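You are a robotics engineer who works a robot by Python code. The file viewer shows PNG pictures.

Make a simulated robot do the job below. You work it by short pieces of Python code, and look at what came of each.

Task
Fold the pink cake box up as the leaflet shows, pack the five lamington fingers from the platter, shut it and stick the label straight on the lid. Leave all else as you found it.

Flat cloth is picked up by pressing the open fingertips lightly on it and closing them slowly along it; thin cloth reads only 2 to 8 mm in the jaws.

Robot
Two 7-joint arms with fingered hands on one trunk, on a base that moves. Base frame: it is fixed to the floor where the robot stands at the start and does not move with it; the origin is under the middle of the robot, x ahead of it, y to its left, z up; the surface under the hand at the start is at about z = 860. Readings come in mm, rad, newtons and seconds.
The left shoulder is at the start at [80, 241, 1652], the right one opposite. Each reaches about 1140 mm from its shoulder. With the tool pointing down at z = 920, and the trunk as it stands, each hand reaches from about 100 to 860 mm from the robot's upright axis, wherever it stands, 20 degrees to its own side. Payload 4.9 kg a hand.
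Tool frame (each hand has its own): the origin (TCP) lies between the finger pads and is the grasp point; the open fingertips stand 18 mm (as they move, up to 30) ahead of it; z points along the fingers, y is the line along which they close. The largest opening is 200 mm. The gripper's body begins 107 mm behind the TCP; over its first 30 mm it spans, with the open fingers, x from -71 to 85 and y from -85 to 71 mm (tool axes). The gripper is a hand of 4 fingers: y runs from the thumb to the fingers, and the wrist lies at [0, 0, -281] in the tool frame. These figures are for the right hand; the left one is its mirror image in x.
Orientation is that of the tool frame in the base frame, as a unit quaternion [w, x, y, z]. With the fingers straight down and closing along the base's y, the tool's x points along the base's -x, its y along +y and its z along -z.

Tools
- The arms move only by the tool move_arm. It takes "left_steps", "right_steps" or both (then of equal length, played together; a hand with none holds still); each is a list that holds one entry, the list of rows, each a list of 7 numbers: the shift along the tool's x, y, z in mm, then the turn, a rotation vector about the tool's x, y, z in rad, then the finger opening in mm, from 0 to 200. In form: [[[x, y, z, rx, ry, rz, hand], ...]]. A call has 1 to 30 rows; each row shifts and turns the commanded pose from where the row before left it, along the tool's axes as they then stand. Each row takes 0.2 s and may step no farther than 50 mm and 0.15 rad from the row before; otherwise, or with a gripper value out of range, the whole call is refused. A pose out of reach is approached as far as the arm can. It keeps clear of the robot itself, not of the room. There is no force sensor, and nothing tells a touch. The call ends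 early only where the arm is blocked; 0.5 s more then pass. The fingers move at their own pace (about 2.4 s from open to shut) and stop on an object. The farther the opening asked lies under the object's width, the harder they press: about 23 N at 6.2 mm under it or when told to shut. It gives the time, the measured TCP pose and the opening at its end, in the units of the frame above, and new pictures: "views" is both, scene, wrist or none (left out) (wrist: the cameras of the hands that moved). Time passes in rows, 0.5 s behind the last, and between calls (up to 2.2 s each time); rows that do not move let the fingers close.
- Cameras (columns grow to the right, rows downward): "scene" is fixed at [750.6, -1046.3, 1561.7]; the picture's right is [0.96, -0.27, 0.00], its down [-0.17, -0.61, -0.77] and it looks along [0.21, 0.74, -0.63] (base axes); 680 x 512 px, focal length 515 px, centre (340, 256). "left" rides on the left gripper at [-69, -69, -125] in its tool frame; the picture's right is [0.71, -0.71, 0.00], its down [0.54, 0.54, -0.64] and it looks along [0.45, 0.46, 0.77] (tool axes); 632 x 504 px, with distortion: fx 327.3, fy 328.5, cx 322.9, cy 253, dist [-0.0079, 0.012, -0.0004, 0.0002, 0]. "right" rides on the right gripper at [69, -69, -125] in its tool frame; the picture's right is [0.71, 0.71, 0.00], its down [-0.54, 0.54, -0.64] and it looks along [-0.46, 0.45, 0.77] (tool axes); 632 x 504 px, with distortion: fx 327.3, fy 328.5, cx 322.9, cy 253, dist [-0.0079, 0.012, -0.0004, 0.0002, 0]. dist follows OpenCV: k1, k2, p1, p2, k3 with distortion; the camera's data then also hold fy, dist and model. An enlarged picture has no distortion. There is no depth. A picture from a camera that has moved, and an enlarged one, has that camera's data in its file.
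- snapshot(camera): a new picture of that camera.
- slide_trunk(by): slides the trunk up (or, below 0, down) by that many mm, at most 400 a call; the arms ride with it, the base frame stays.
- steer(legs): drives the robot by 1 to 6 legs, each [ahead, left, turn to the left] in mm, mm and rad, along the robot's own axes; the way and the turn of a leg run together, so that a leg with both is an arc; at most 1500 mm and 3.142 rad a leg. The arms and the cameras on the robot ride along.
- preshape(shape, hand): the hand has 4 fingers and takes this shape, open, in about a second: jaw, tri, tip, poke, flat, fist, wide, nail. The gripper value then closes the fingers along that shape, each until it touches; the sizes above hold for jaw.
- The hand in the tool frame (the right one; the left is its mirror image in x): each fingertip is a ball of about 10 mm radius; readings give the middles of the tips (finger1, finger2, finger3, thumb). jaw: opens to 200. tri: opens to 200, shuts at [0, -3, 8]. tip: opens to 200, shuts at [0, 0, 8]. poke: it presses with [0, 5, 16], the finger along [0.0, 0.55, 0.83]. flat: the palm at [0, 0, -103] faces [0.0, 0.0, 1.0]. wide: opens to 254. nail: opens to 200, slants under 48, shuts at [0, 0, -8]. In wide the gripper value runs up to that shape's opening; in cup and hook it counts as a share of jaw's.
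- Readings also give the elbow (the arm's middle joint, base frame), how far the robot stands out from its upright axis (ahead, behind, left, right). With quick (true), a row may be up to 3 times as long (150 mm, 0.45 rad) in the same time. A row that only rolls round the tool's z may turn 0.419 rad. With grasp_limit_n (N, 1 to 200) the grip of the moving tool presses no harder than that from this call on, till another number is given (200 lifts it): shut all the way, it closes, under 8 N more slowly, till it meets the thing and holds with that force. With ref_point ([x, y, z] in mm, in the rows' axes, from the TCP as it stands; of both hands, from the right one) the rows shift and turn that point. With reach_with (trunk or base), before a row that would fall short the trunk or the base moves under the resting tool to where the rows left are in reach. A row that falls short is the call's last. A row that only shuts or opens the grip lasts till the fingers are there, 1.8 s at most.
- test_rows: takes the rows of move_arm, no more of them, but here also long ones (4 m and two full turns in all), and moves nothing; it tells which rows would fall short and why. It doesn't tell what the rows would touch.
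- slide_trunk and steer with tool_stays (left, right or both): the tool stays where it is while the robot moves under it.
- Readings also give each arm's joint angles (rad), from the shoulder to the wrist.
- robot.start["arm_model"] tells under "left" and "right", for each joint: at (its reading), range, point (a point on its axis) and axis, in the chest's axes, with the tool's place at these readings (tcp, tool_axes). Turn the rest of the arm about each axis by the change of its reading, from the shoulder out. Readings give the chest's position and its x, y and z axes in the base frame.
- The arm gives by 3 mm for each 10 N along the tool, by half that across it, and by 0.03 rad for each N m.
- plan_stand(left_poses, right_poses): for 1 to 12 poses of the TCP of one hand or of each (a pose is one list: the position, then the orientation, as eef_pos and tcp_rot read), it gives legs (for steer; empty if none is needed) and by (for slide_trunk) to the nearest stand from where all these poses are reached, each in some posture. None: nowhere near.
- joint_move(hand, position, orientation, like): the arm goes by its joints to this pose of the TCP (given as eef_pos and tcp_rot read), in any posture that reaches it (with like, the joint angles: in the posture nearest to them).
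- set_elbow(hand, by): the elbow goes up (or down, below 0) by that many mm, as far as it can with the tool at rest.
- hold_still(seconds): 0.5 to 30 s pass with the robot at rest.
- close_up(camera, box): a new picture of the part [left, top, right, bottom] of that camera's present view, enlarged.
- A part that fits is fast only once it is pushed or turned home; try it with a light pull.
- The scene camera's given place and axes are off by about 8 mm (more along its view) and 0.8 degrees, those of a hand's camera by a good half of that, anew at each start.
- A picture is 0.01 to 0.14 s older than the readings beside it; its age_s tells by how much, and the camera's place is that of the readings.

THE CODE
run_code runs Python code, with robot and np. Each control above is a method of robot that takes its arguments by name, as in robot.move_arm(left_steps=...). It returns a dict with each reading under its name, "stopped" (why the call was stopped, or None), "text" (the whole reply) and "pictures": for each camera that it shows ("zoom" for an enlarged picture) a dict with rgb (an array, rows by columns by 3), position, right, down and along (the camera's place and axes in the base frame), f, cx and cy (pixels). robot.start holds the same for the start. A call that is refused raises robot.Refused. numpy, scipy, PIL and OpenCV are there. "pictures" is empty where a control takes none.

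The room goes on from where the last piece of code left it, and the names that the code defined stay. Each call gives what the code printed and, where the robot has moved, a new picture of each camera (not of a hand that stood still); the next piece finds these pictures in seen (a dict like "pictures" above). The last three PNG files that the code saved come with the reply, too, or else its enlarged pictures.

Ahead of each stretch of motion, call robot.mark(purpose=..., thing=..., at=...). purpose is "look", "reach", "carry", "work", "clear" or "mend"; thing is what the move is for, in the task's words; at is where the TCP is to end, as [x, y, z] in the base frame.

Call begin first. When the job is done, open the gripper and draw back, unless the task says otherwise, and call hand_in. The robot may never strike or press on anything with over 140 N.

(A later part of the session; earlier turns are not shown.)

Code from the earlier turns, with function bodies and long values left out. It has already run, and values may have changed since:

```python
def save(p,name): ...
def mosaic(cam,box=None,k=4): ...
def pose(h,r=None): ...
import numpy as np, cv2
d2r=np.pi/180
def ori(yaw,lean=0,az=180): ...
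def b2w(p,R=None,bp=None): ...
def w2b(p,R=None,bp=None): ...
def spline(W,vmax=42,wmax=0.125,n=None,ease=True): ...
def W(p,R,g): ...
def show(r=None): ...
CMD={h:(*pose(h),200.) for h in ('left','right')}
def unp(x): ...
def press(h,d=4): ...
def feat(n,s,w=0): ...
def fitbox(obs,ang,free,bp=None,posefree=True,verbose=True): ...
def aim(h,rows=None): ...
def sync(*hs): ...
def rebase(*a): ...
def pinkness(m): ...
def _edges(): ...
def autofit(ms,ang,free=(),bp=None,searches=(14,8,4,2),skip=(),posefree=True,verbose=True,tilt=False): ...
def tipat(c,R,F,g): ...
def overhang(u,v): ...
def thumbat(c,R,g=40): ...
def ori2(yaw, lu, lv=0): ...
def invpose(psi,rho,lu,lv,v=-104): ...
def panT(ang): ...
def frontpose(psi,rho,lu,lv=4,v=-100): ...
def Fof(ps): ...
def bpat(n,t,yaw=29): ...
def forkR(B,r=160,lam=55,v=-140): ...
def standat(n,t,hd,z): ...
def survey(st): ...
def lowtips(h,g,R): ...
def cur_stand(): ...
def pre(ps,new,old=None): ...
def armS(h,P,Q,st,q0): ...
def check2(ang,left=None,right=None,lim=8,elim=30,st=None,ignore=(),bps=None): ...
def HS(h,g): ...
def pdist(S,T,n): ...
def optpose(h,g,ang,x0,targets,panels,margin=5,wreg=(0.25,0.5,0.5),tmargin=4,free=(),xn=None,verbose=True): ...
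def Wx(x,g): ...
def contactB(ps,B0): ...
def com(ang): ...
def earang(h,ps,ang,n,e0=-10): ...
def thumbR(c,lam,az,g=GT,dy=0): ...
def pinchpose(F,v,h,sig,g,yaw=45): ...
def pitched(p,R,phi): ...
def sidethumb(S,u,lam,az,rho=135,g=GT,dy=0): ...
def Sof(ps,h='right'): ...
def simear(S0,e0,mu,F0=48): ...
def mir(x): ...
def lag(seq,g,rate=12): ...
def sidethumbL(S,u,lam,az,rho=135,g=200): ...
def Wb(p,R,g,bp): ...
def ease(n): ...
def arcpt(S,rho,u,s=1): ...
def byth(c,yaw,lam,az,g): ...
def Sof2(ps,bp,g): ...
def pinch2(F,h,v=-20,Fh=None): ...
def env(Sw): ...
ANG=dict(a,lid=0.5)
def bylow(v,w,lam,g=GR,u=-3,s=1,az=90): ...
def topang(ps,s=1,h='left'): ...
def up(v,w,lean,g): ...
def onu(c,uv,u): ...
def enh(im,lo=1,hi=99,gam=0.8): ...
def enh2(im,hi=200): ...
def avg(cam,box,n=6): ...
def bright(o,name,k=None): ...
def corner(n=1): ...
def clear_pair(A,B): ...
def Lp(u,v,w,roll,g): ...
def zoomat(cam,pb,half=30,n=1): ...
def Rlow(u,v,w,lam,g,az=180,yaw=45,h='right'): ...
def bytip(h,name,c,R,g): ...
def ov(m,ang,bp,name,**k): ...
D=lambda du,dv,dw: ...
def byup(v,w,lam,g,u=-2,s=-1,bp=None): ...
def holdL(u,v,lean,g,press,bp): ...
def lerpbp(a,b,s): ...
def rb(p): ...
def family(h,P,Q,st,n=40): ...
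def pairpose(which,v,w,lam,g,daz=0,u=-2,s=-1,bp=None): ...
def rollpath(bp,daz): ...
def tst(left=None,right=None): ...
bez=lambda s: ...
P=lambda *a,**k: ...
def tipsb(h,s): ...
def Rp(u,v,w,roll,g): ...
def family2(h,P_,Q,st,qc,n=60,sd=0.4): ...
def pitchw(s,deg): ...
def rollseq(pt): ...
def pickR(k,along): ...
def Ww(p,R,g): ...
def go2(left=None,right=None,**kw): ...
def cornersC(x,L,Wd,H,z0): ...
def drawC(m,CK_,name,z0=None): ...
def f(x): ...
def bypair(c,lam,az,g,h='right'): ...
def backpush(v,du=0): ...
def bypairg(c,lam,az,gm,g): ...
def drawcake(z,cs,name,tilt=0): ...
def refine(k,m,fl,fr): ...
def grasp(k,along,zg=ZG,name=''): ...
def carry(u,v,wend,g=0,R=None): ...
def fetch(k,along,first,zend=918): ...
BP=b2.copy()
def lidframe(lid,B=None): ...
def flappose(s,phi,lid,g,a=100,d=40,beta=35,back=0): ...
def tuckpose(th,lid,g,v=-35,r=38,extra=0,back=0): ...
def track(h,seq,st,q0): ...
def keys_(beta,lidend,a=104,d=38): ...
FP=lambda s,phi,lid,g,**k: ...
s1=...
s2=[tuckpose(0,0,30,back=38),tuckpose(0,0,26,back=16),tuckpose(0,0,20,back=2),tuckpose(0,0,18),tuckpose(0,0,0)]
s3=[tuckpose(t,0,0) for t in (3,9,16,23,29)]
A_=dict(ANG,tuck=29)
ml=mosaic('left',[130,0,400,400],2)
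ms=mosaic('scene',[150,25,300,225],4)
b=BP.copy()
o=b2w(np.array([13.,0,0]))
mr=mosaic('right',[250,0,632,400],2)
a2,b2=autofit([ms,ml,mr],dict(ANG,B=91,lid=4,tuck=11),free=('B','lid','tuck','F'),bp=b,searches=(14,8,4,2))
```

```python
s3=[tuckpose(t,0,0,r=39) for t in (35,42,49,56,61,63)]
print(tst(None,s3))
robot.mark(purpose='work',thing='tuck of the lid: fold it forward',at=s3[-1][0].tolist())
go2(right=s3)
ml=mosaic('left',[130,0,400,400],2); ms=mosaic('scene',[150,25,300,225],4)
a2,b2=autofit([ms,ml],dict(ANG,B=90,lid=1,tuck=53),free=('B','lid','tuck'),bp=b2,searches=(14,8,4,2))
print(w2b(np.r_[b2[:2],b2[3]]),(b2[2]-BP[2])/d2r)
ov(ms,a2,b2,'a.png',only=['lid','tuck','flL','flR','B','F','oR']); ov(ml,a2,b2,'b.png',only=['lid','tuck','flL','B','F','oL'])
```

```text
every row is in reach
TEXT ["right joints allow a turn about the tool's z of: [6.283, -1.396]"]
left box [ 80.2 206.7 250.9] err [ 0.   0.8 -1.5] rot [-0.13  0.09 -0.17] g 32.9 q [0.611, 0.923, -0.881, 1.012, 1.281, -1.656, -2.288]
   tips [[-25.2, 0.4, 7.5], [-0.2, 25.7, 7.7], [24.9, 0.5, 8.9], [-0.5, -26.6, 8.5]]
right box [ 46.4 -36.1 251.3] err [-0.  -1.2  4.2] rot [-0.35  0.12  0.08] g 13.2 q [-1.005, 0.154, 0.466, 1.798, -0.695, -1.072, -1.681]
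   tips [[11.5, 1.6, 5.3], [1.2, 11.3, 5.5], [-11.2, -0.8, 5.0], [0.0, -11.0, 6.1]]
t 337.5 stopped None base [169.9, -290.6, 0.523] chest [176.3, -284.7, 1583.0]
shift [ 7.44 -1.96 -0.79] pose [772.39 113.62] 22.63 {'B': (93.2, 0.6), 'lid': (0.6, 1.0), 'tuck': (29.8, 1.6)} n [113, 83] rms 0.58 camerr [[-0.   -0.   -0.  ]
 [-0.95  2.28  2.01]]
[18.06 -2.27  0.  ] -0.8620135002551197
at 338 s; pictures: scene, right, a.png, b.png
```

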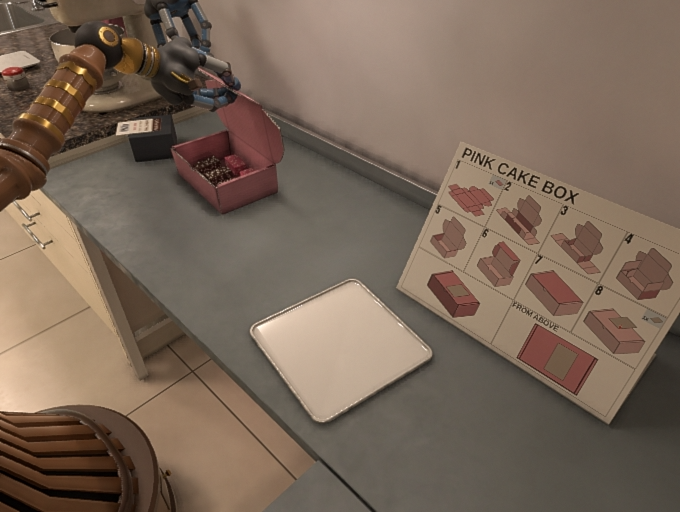

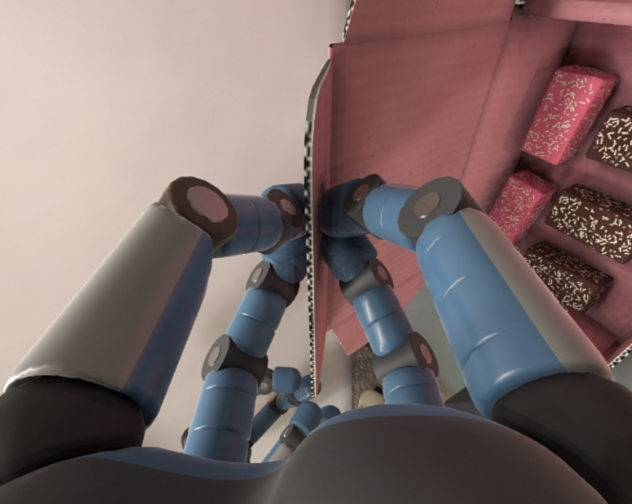

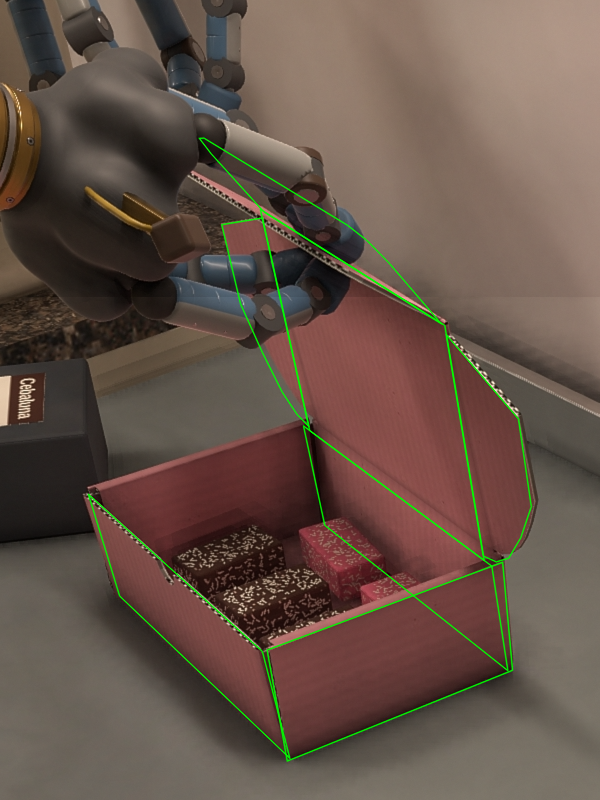

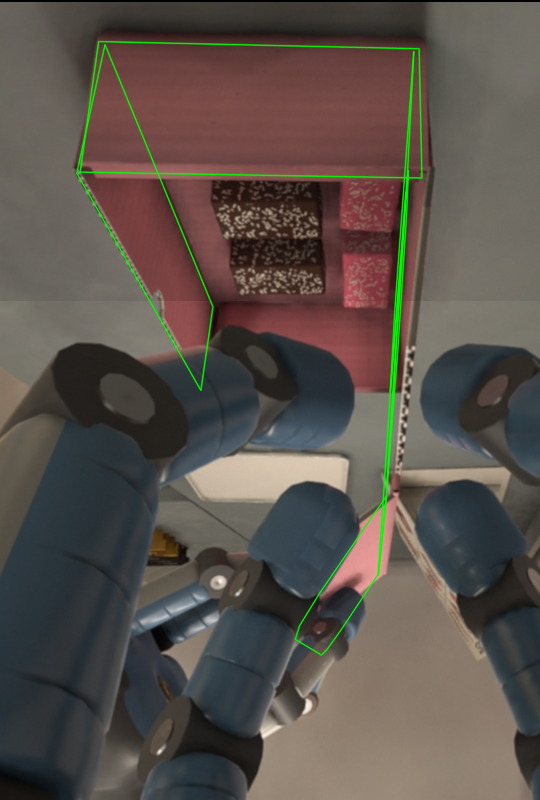

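```python
BPt=BP.copy(); rel=[tuckpose(60,0,22,r=39),tuckpose(55,0,34,r=39,back=10),tuckpose(50,0,36,r=39,back=38)]
BP=b2.copy(); o=b2w(np.array([2.,0,0])); BP[0],BP[1]=o[0],o[1]; ANG.update(B=88.5,lid=0,tuck=22,F=86.4)
s4=rel+spline([rel[-1],Wb([5,-95,292],ori(135,38,205),34,BP),Wb([45,-165,275],ori(135,31,250),32,BP),FP(-1,0,0,32,back=70)],vmax=40,wmax=0.125)
sL=[CMD['left']]*6+spline([CMD['left'],FP(1,0,0,32,back=70)],n=len(s4)-6)
print(len(s4)); check2([dict(ANG,tuck=45)]*3+[ANG],left=sL,right=s4,lim=12,elim=25); t_=tst(sL,s4); print(t_)
if t_.startswith('every'):
    robot.mark(purpose='reach',thing='side flaps of the lid',at=s4[-1][0].tolist())
    go2(left=sL,right=s4)
    ml=mosaic('left',[130,0,400,400],3); ms=mosaic('scene',[150,25,310,225],4); mr=mosaic('right',[240,0,510,400],3)
    a2,b2=autofit([ms,ml,mr],dict(ANG),free=('B','lid','tuck'),bp=BP.copy(),searches=(14,8,4,2))
    print(w2b(np.r_[b2[:2],b2[3]]),(b2[2]-BP[2])/d2r)
    ov(ms,a2,b2,'a.png',only=['lid','tuck','flL','flR','B','F','oR']); ov(ml,a2,b2,'b.png',only=['lid','tuck','flL','B','F','oL']); ov(mr,a2,b2,'c.png',only=['lid','tuck','flR','B','F','oR'])
```

```text
14
0 R tuck:-6.8/tip4
1 R tuck:-12.4/f4_2
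2 R tuck:6.9/tip4
rows 14
every row is in reach
TEXT ["left joints allow a turn about the tool's z of: [0.698, -5.411]", "right joints allow a turn about the tool's z of: [6.109, -0.698]"]
left box [ 84.  187.  243.4] err [1.1 1.2 0.7] rot [-0.04 -0.18  0.1 ] g 32.9 q [0.51, 0.981, -0.895, 0.899, 1.251, -1.628, -2.297]
   tips [[-25.2, 0.4, 7.5], [-0.2, 25.7, 7.7], [24.9, 0.5, 8.9], [-0.5, -26.6, 8.5]]
right box [  82.5 -186.4  244.3] err [ 0.  -0.   1.6] rot [-0.22  0.01  0.13] g 32.8 q [-0.379, 0.707, 0.754, 1.354, 0.08, -1.988, -2.417]
   tips [[26.0, 0.2, 7.9], [0.4, 25.6, 7.9], [-26.8, 0.2, 7.7], [0.0, -26.1, 8.7]]
t 341.5 stopped None base [169.9, -290.6, 0.523] chest [179.0, -284.8, 1582.8]
shift [ 0.9   3.94 -1.61] pose [775.13 118.33] 21.02 {'B': (83.6, 1.3), 'lid': (10.5, 1.9), 'tuck': (24.6, 2.2)} n [10, 26, 14] rms 0.54 camerr [[-0.   -0.   -0.  ]
 [ 0.93  0.96  0.32]
 [ 1.01 -0.07  0.02]]
[2.34 3.29 0.  ] -1.6109724494462523
at 342 s; pictures: scene, right, left, a.png, b.png, c.png
```

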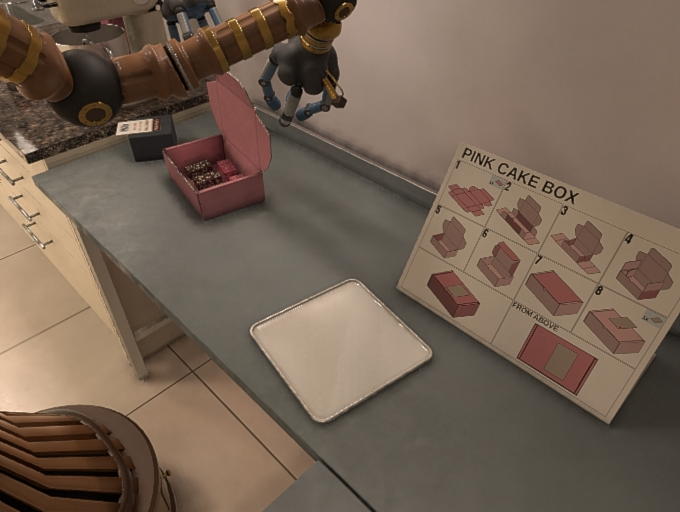

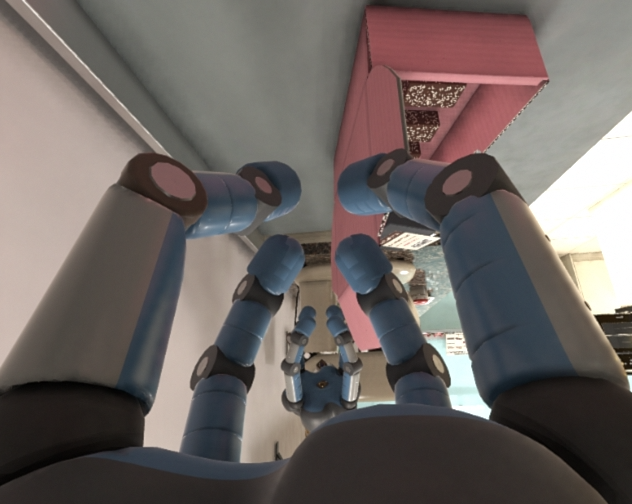

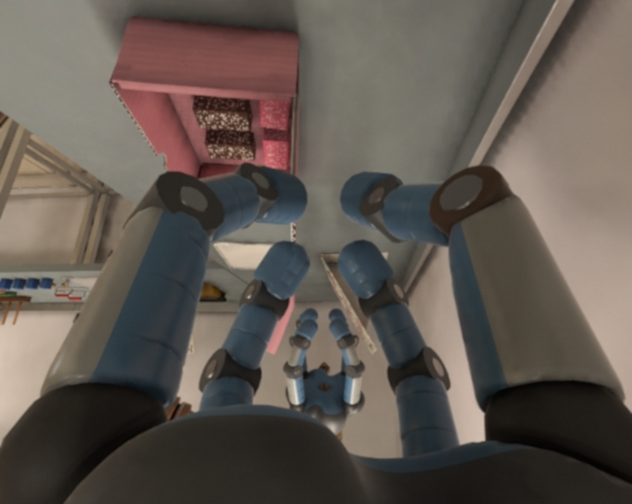

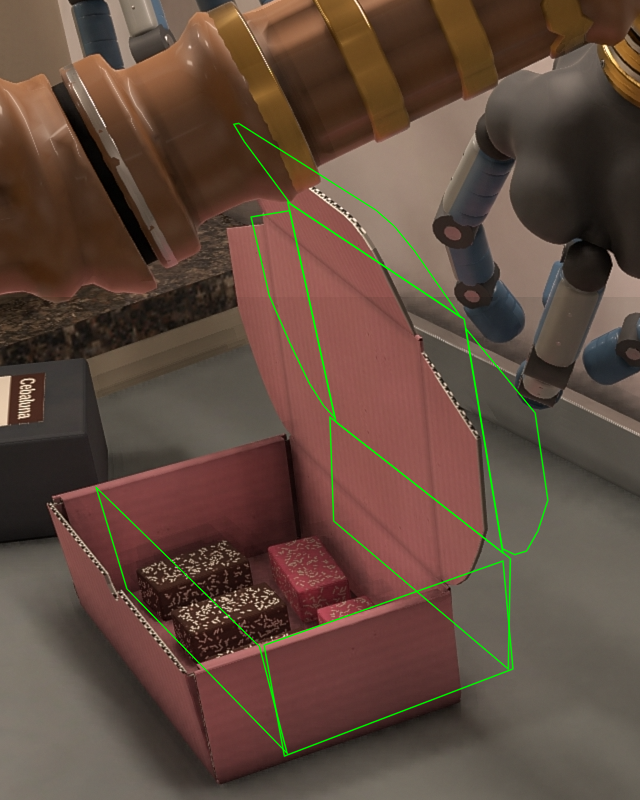

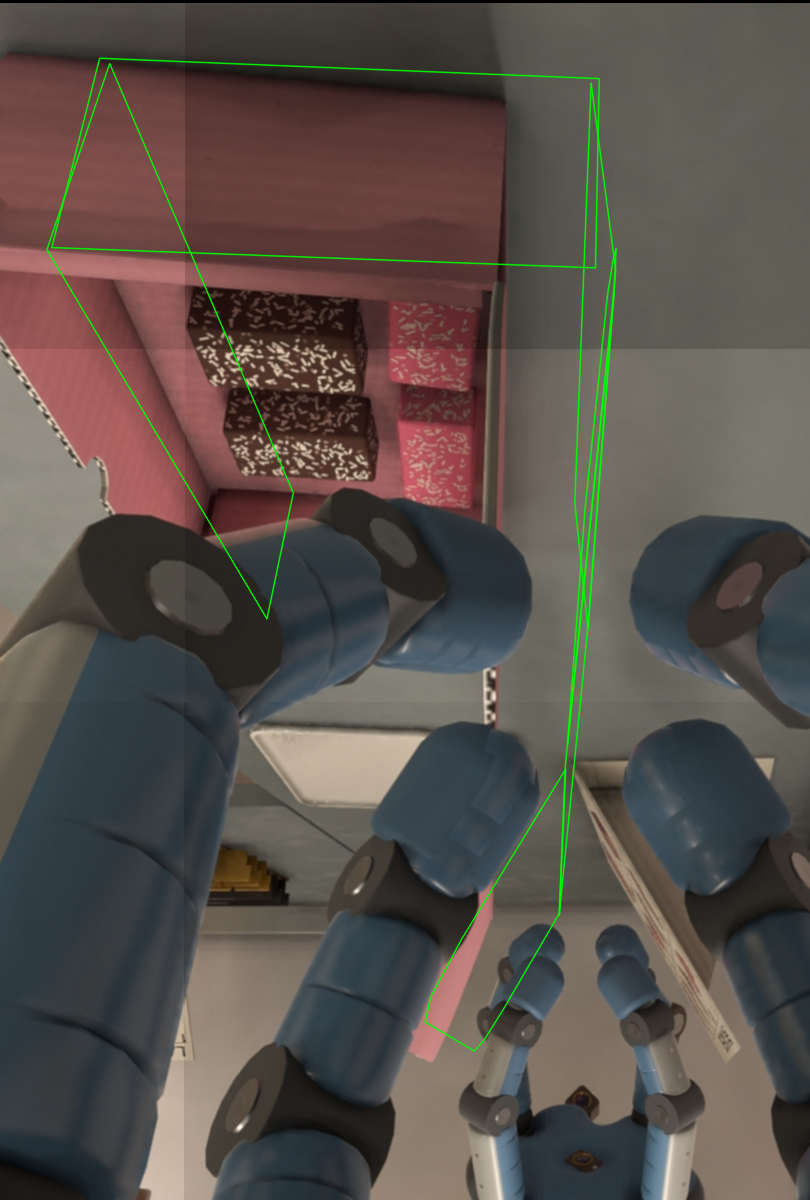

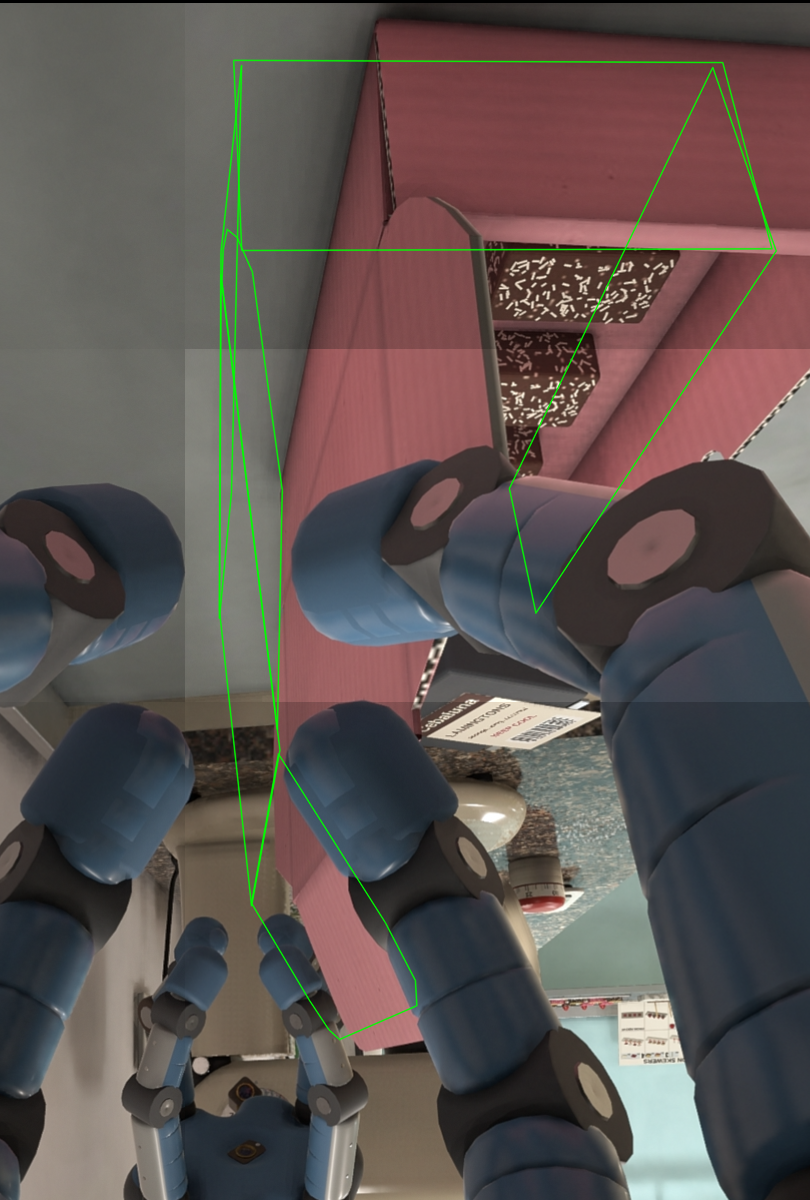

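```python
b=BP.copy(); o=b2w(np.array([-37.,-8,0])); b[0],b[1]=o[0],o[1]; b[2]-=4*d2r
a2,b2=autofit([ms,ml,mr],dict(ANG,B=88,tuck=18),free=('B','lid','tuck','F'),bp=b,searches=(20,14,8,4,2))
print(w2b(np.r_[b2[:2],b2[3]]),(b2[2]-BP[2])/d2r)
ov(ms,a2,b2,'a.png',only=['lid','tuck','flL','flR','B','F','oR']); ov(ml,a2,b2,'b.png',only=['lid','tuck','flL','B','F','oL']); ov(mr,a2,b2,'c.png',only=['lid','tuck','flR','B','F','oR'])
```

```text
shift [ 0.36  6.98 -0.98] pose [743.52  99.75] 17.65 {'B': (91.7, 0.6), 'lid': (-4.8, 1.0), 'tuck': (22.7, 0.6), 'F': (85.1, 0.3)} n [122, 52, 84] rms 0.53 camerr [[ 0.   -0.    0.  ]
 [-0.62  1.12  2.77]
 [ 2.06  0.52  4.53]]
[-33.98  -1.7    0.  ] -4.978445645369157
at 342 s; pictures: a.png, b.png, c.png
```

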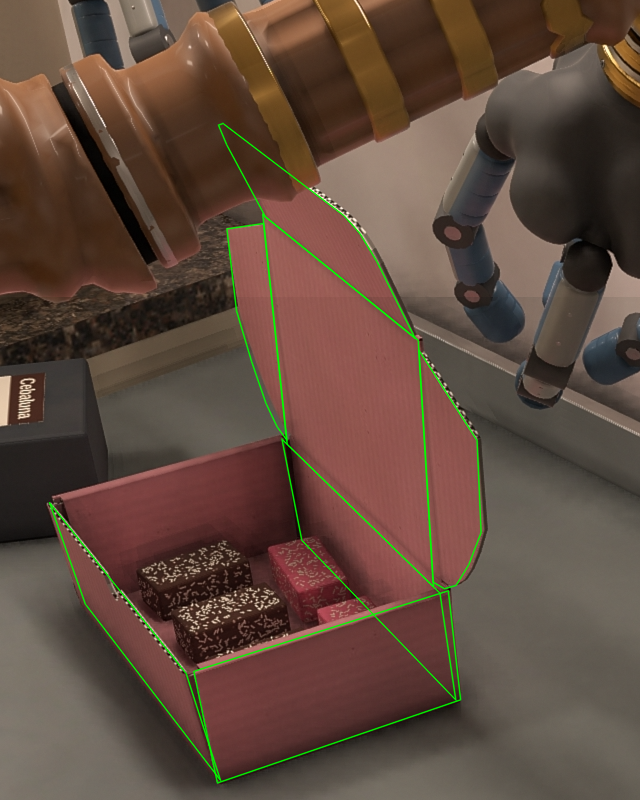

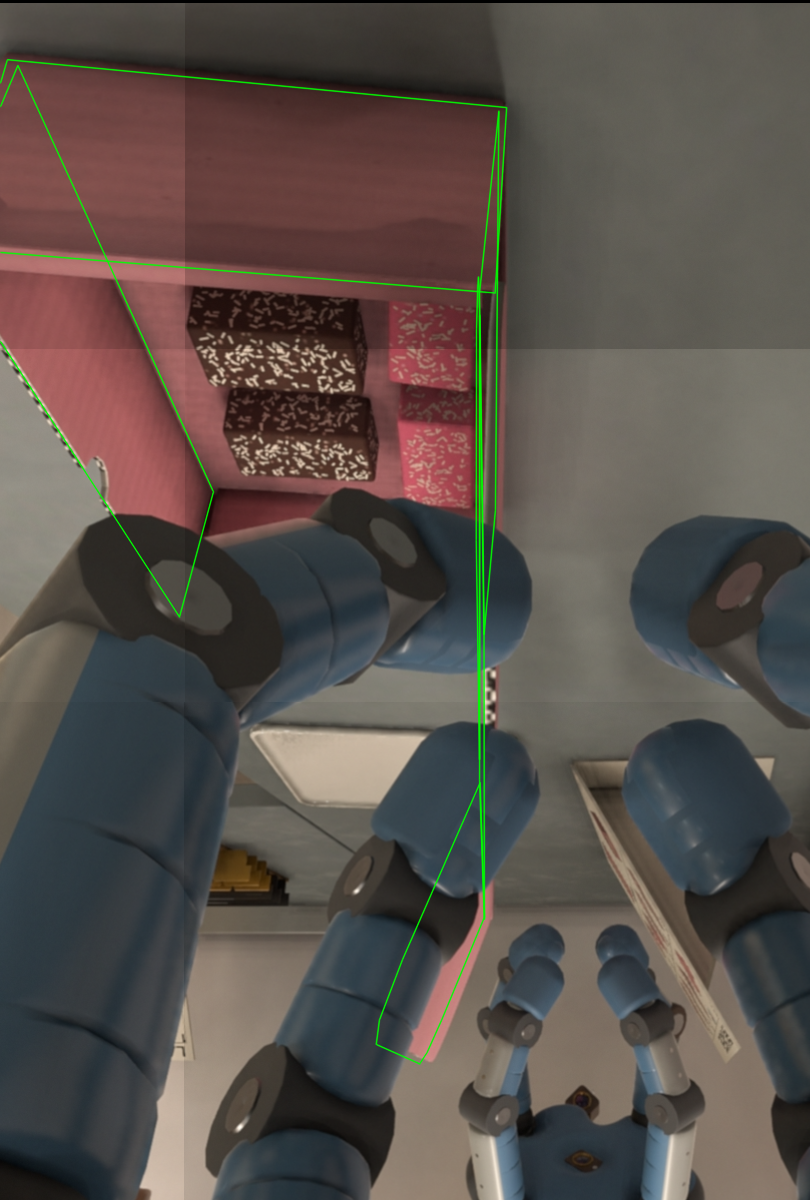

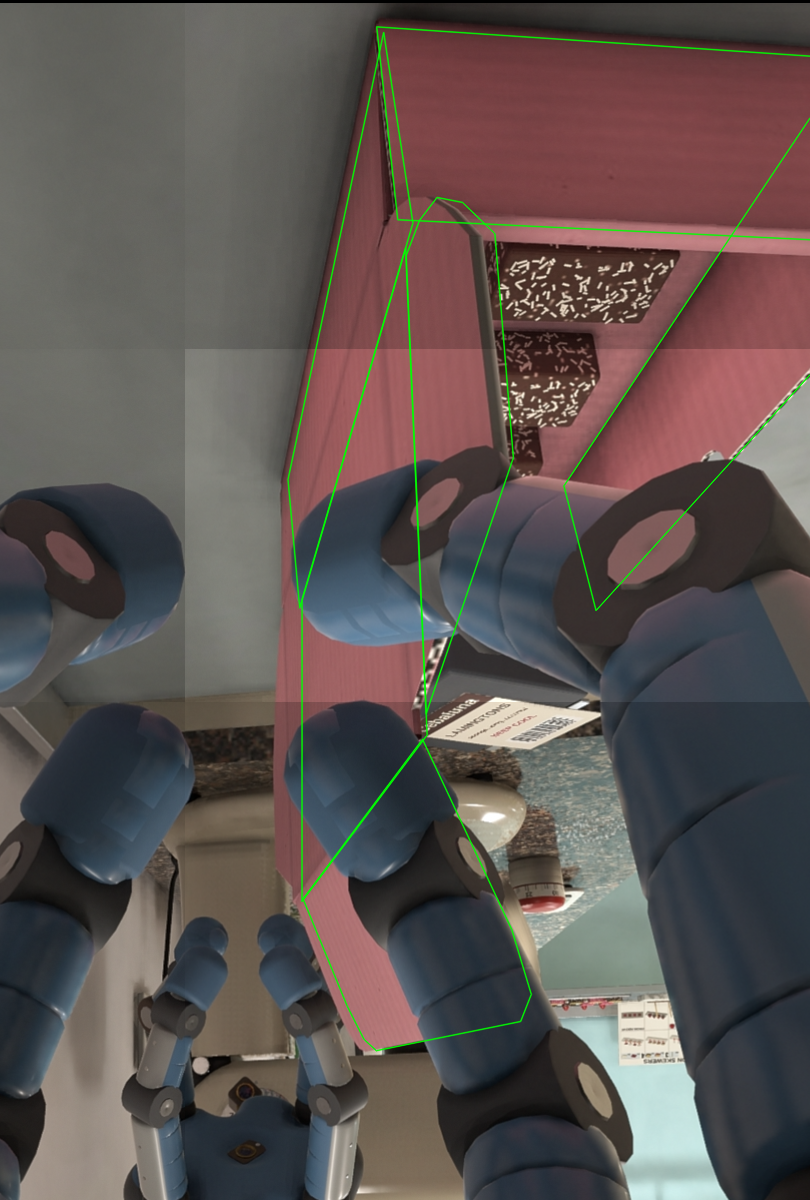

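```python
BP=b2.copy(); YB=BP[2]/d2r; ANG.update(B=87.8,lid=0,tuck=22.5,F=86)
sq={}
for h,s in (('left',1),('right',-1)):
    sq[h]=spline([CMD[h],FP(s,0,0,32,back=56),FP(s,0,0,30,back=26),FP(s,0,0,22,back=1)],n=6)+[FP(s,0,0,18),FP(s,0,0,0)]
def FO(s,phi,lid,g=0,over=0):
    p,R,_=FP(s,phi,lid,g); p2,R2,_=FP(s,phi+over,lid,g); c=p+R[:,2]*7
    return (c-R2[:,2]*7,R2,g)
phis=[2,7,14,21.5,29,36.5,44,51.5,59,66.5,74,81.5,88,93,95]
overs=[1,3,4,4.5,5,5,5,5,5,5,5,5,5,5,5]
fold={h:[FO(s,p,0,0,o) for p,o in zip(phis,overs)] for h,s in (('left',1),('right',-1))}
lids=[2,7,14,21,28,35,41,45,46]
low={h:[FO(s,95,l,0,5) for l in lids] for h,s in (('left',1),('right',-1))}
check2(ANG,left=sq['left'],right=sq['right'],lim=6,elim=25)
al=[dict(ANG,flL=p,flR=p) for p in phis]+[dict(ANG,flL=95,flR=95,lid=l) for l in lids]
check2(al,left=[(p,R,5) for p,R,g in fold['left']+low['left']],right=[(p,R,5) for p,R,g in fold['right']+low['right']],lim=10,elim=25,ignore=('l:flL','r:flR'))
print(tst(sq['left']+fold['left'],sq['right']+fold['right']))
print(tst(sq['left'][:6]+fold['left']+low['left'],sq['right'][:6]+fold['right']+low['right']))
```

```text
3 L flL:4.7/f4_2
4 L flL:1.2/f4_2 | R flR:1.4/f4_2
5 L flL:-0.5/f4_2 | R flR:-0.5/f4_2
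6 L flL:-1.9/f4_2 | R flR:-1.9/f4_2
7 L flL:-8.3/f4_2 | R flR:-8.3/f4_2
rows 8
rows 24
every row is in reach
every row is in reach
at 342 s; pictures: scene
```

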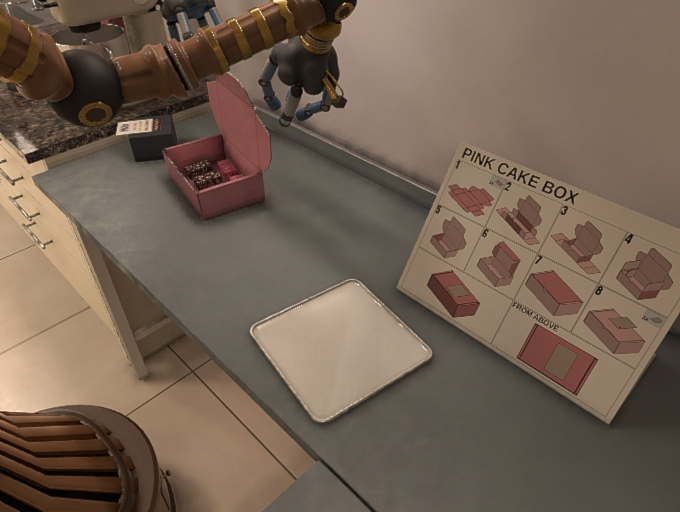

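```python
robot.mark(purpose='reach',thing='side flaps of the lid',at=sq['right'][-1][0].tolist())
go2(left=sq['left'],right=sq['right'],grasp_limit_n=200)
ml=mosaic('left',[100,0,450,400],2); ms=mosaic('scene',[150,25,310,225],4); mr=mosaic('right',[190,0,540,400],2)
ov(ms,ANG,BP,'a.png',only=['lid','tuck','flL','flR','B','F','oR']); ov(ml,ANG,BP,'b.png',only=['lid','tuck','flL','B','F','oL']); ov(mr,ANG,BP,'c.png',only=['lid','tuck','flR','B','F','oR'])
```

```text
TEXT ["left joints allow a turn about the tool's z of: [0.524, -5.411]", "right joints allow a turn about the tool's z of: [6.109, -0.873]"]
left box [ 83.1 149.7 183.4] err [ 0.1 -0.6  0.8] rot [ 0.03  0.22 -0.1 ] g 10.4 q [0.457, 0.916, -0.92, 0.876, 1.222, -1.593, -2.363]
   tips [[-10.5, 0.4, 6.4], [-0.3, 11.0, 6.8], [12.2, -0.6, 4.1], [-0.8, -11.0, 7.1]]
right box [  83.3 -149.3  184.4] err [-0.1  0.9  1.8] rot [-0.04 -0.21  0.24] g 9.1 q [-0.515, 0.545, 0.803, 1.471, 0.168, -1.89, -2.29]
   tips [[10.9, 1.5, 6.8], [0.1, 11.8, 6.6], [-12.1, -0.6, 3.8], [0.1, -11.1, 7.1]]
t 345.3 stopped None base [169.9, -290.6, 0.523] chest [178.6, -285.0, 1582.8]
at 345 s; pictures: scene, right, left, a.png, b.png, c.png
```

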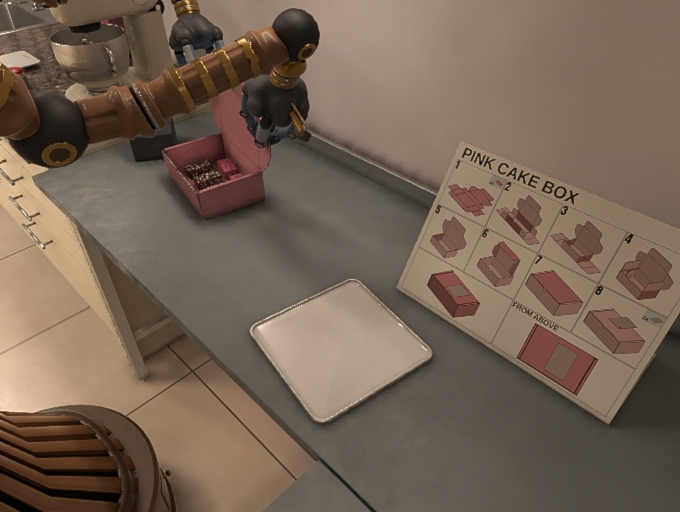

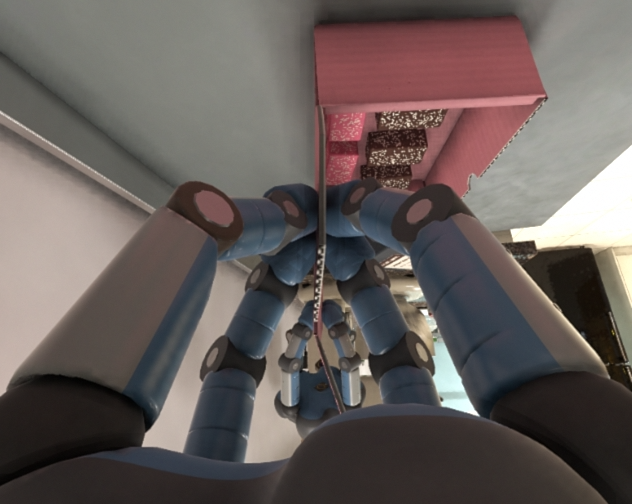

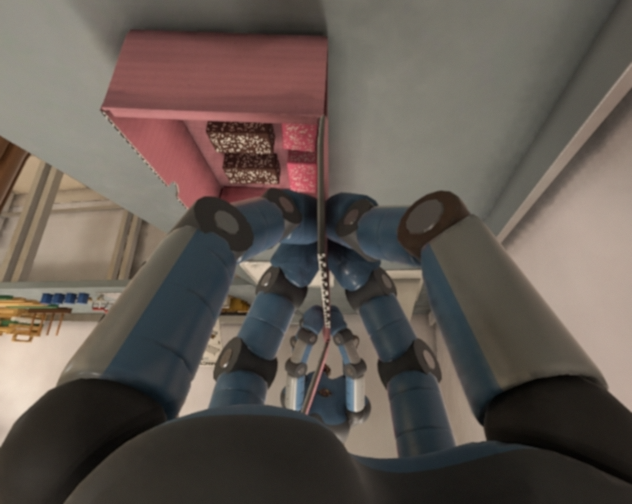

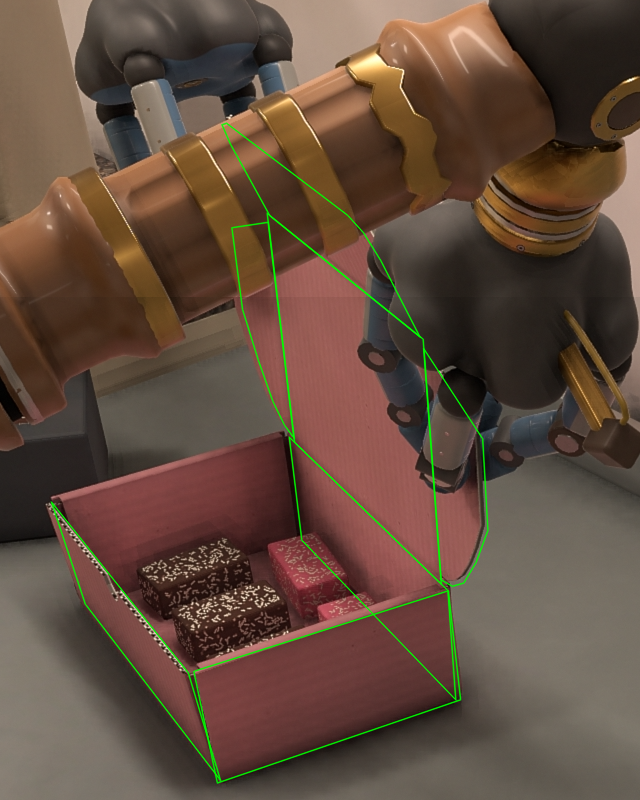

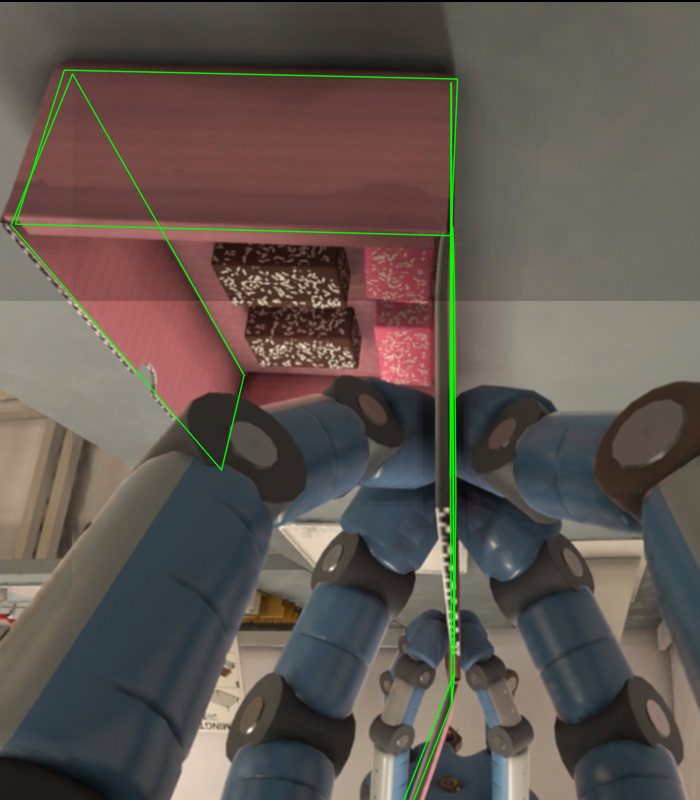

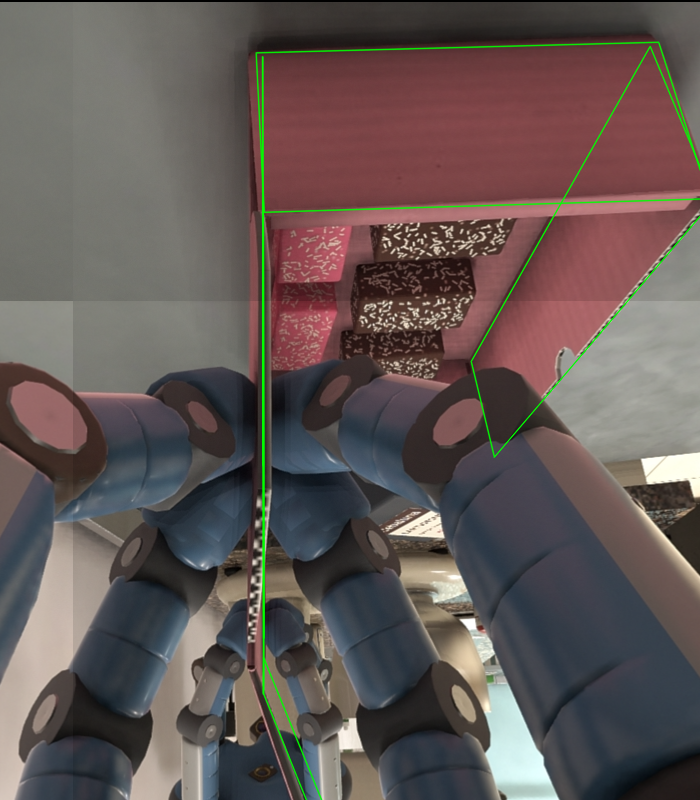

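```python
import inspect
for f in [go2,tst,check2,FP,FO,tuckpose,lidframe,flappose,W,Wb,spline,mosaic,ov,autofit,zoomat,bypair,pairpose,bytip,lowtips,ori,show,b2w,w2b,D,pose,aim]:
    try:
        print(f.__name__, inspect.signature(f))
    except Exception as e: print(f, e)
print(BP,ANG)
print(np.round(np.array(fold['left']),2)); print(np.round(np.array(low['left']),2))
show()
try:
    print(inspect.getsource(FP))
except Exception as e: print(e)
```

```text
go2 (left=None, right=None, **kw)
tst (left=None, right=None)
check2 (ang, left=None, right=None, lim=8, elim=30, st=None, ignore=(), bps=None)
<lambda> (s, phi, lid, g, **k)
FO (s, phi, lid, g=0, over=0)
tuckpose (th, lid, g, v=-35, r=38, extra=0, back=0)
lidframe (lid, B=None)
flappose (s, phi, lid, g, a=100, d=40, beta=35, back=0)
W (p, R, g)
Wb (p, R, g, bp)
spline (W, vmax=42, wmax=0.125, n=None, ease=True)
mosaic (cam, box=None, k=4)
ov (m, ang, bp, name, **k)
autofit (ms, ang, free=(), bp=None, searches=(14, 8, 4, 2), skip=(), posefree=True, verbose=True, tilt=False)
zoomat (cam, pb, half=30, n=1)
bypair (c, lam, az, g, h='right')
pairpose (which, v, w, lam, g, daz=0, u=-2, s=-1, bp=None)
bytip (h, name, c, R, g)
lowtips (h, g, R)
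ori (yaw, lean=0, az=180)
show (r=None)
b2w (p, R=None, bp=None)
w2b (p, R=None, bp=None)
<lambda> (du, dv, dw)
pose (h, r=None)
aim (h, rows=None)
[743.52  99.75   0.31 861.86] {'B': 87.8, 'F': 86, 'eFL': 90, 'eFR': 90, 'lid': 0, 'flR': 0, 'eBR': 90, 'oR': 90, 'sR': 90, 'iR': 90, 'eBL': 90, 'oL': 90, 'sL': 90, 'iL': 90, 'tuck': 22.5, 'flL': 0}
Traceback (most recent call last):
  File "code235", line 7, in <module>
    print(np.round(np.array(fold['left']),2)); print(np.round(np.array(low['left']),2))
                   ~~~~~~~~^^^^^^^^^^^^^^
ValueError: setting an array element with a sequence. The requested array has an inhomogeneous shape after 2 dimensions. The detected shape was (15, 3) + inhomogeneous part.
at 345 s; pictures: none, as the robot has not moved
```

```python
def pr(L):
    for p,R,g in L:
        pb,Rb=w2b(p,R)
        print(np.round(pb,1), 'z',np.round(Rb[:,2],2),'y',np.round(Rb[:,1],2), g)
for h in ['left','right']:
    print(h); pr(fold[h]); print('low'); pr(low[h])
show()
m=robot.snapshot(camera='scene')['pictures']['scene']; save(m,'s.png')
m=robot.snapshot(camera='left')['pictures']['left']; save(m,'l.png')
m=robot.snapshot(camera='right')['pictures']['right']; save(m,'r.png')
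```

```text
left
[ 81.6 150.3 182.7] z [-0.01 -0.51 -0.86] y [-0.66 -0.64  0.39] 0
[ 77.7 149.9 182.9] z [ 0.06 -0.51 -0.86] y [-0.58 -0.72  0.39] 0
[ 72.4 148.9 183.1] z [ 0.13 -0.49 -0.86] y [-0.47 -0.79  0.38] 0
[ 66.9 147.1 183.3] z [ 0.19 -0.46 -0.87] y [-0.36 -0.85  0.38] 0
[ 61.8 144.7 183.5] z [ 0.25 -0.43 -0.87] y [-0.23 -0.9   0.37] 0
[ 57.  141.5 183.7] z [ 0.31 -0.39 -0.87] y [-0.11 -0.92  0.37] 0
[ 52.7 137.8 183.9] z [ 0.36 -0.34 -0.87] y [ 0.01 -0.93  0.36] 0
[ 48.9 133.6 184. ] z [ 0.4  -0.28 -0.87] y [ 0.13 -0.92  0.36] 0
[ 45.7 128.9 184.1] z [ 0.43 -0.23 -0.87] y [ 0.25 -0.9   0.35] 0
[ 43.1 123.8 184.2] z [ 0.46 -0.16 -0.88] y [ 0.36 -0.86  0.35] 0
[ 41.2 118.4 184.3] z [ 0.47 -0.1  -0.88] y [ 0.47 -0.81  0.35] 0
[ 40.  112.8 184.3] z [ 0.48 -0.03 -0.88] y [ 0.58 -0.74  0.34] 0
[ 39.6 107.9 184.4] z [ 0.48  0.03 -0.88] y [ 0.66 -0.67  0.34] 0
[ 39.7 104.1 184.4] z [ 0.48  0.07 -0.88] y [ 0.71 -0.62  0.34] 0
[ 39.8 102.6 184.4] z [ 0.47  0.09 -0.88] y [ 0.73 -0.59  0.34] 0
low
[ 36.  102.6 182.9] z [ 0.5   0.09 -0.86] y [ 0.72 -0.59  0.36] 0
[ 26.7 102.6 178.8] z [ 0.58  0.09 -0.81] y [ 0.69 -0.59  0.42] 0
[ 14.4 102.6 171.6] z [ 0.67  0.09 -0.74] y [ 0.63 -0.59  0.5 ] 0
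[  3.1 102.6 163. ] z [ 0.76  0.09 -0.65] y [ 0.56 -0.59  0.58] 0
[ -7.1 102.6 153.1] z [ 0.83  0.09 -0.55] y [ 0.49 -0.59  0.64] 0
[-16.  102.6 142. ] z [ 0.89  0.09 -0.45] y [ 0.41 -0.59  0.7 ] 0
[-22.5 102.6 131.7] z [ 0.93  0.09 -0.35] y [ 0.33 -0.59  0.73] 0
[-26.2 102.6 124.5] z [ 0.95  0.09 -0.28] y [ 0.28 -0.59  0.76] 0
[-27.1 102.6 122.7] z [ 0.96  0.09 -0.27] y [ 0.27 -0.59  0.76] 0
right
[  81.6 -150.3  182.7] z [-0.01  0.51 -0.86] y [-0.66  0.64  0.39] 0
[  77.7 -149.9  182.9] z [ 0.06  0.51 -0.86] y [-0.58  0.72  0.39] 0
[  72.4 -148.9  183.1] z [ 0.13  0.49 -0.86] y [-0.47  0.79  0.38] 0
[  66.9 -147.1  183.3] z [ 0.19  0.46 -0.87] y [-0.36  0.85  0.38] 0
[  61.8 -144.7  183.5] z [ 0.25  0.43 -0.87] y [-0.23  0.9   0.37] 0
[  57.  -141.5  183.7] z [ 0.31  0.39 -0.87] y [-0.11  0.92  0.37] 0
[  52.7 -137.8  183.9] z [ 0.36  0.34 -0.87] y [0.01 0.93 0.36] 0
[  48.9 -133.6  184. ] z [ 0.4   0.28 -0.87] y [0.13 0.92 0.36] 0
[  45.7 -128.9  184.1] z [ 0.43  0.23 -0.87] y [0.25 0.9  0.35] 0
[  43.1 -123.8  184.2] z [ 0.46  0.16 -0.88] y [0.36 0.86 0.35] 0
[  41.2 -118.4  184.3] z [ 0.47  0.1  -0.88] y [0.47 0.81 0.35] 0
[  40.  -112.8  184.3] z [ 0.48  0.03 -0.88] y [0.58 0.74 0.34] 0
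[  39.6 -107.9  184.4] z [ 0.48 -0.03 -0.88] y [0.66 0.67 0.34] 0
[  39.7 -104.1  184.4] z [ 0.48 -0.07 -0.88] y [0.71 0.62 0.34] 0
[  39.8 -102.6  184.4] z [ 0.47 -0.09 -0.88] y [0.73 0.59 0.34] 0
low
[  36.  -102.6  182.9] z [ 0.5  -0.09 -0.86] y [0.72 0.59 0.36] 0
[  26.7 -102.6  178.8] z [ 0.58 -0.09 -0.81] y [0.69 0.59 0.42] 0
[  14.4 -102.6  171.6] z [ 0.67 -0.09 -0.74] y [0.63 0.59 0.5 ] 0
[   3.1 -102.6  163. ] z [ 0.76 -0.09 -0.65] y [0.56 0.59 0.58] 0
[  -7.1 -102.6  153.1] z [ 0.83 -0.09 -0.55] y [0.49 0.59 0.64] 0
[ -16.  -102.6  142. ] z [ 0.89 -0.09 -0.45] y [0.41 0.59 0.7 ] 0
[ -22.5 -102.6  131.7] z [ 0.93 -0.09 -0.35] y [0.33 0.59 0.73] 0
[ -26.2 -102.6  124.5] z [ 0.95 -0.09 -0.28] y [0.28 0.59 0.76] 0
[ -27.1 -102.6  122.7] z [ 0.96 -0.09 -0.27] y [0.27 0.59 0.76] 0
left box [ 83.1 149.7 183.4] err [ 0.1 -0.6  0.8] rot [ 0.03  0.22 -0.1 ] g 10.4 q [0.457, 0.916, -0.92, 0.876, 1.222, -1.593, -2.363]
   tips [[-10.5, 0.4, 6.4], [-0.3, 11.0, 6.8], [12.2, -0.6, 4.1], [-0.8, -11.0, 7.1]]
right box [  83.3 -149.3  184.4] err [-0.1  0.9  1.8] rot [-0.04 -0.21  0.24] g 9.1 q [-0.515, 0.545, 0.803, 1.471, 0.168, -1.89, -2.29]
   tips [[10.9, 1.5, 6.8], [0.1, 11.8, 6.6], [-12.1, -0.6, 3.8], [0.1, -11.1, 7.1]]
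t 345.3 stopped None base [169.9, -290.6, 0.523] chest [178.6, -285.0, 1582.8]
at 345 s; pictures: s.png, l.png, r.png
```

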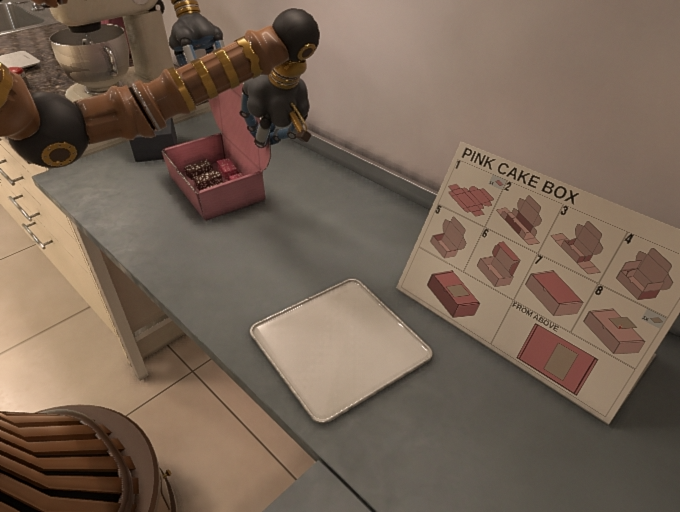

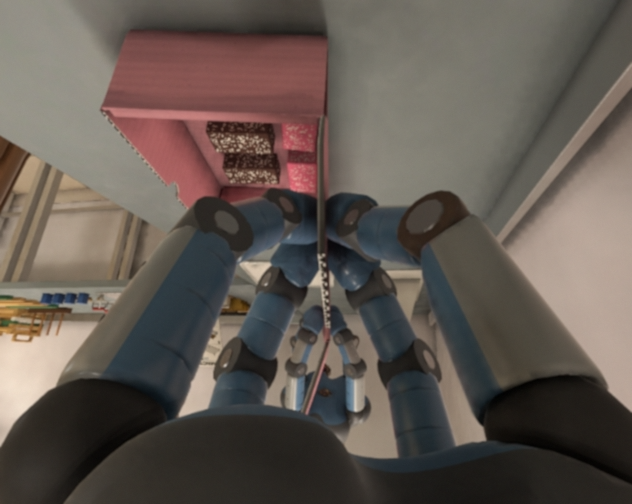

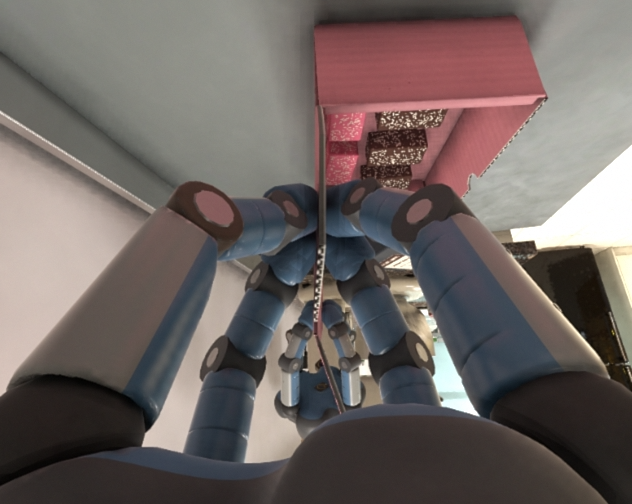

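```python
z=robot.close_up(camera='scene',box=[400,215,560,335])['pictures']['zoom']; save(z,'a.png')
z=robot.close_up(camera='scene',box=[505,265,675,400])['pictures']['zoom']; save(z,'b.png')
```

```text
at 345 s; pictures: a.png, b.png
```

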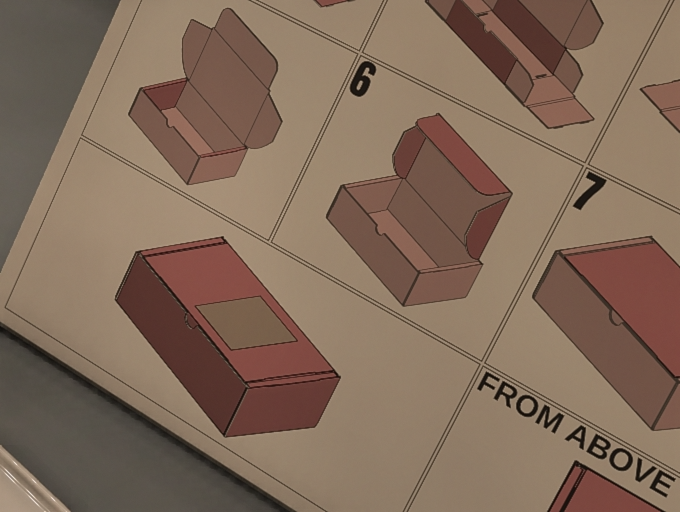

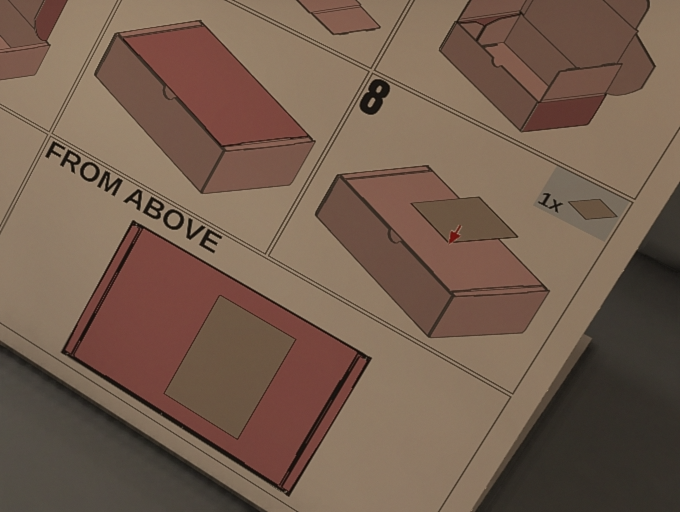

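```python
robot.mark(purpose='work',thing='side flaps of the cake box lid',at=[float(x) for x in fold['right'][-1][0]])
go2(left=fold['left'][:8],right=fold['right'][:8])
z=zoomat('scene',[30,0,110],60); save(z,'a.png')
```

```text
TEXT ["left joints allow a turn about the tool's z of: [2.269, -4.538]", "right joints allow a turn about the tool's z of: [5.934, -1.92]"]
left box [ 47.8 133.7 184.3] err [-1.1 -0.2  0.3] rot [ 0.05  0.11 -0.18] g 10.4 q [0.74, 0.503, -0.958, 1.611, 0.682, -1.445, -1.26]
   tips [[-11.0, -0.1, 6.3], [-1.7, 11.4, 7.4], [11.5, 0.2, 3.6], [-0.1, -12.5, 6.9]]
right box [  47.  -134.6  186. ] err [-1.5 -1.6  2. ] rot [-0.23 -0.26 -0.11] g 8.3 q [-1.023, 0.274, 0.976, 1.859, -0.042, -1.532, -1.148]
   tips [[10.9, -0.2, 7.9], [2.5, 10.8, 6.8], [-11.3, 0.2, 3.6], [0.1, -11.1, 7.1]]
t 347.4 stopped None base [169.9, -290.6, 0.523] chest [176.3, -285.5, 1582.5]
at 347 s; pictures: scene, right, left, a.png
```

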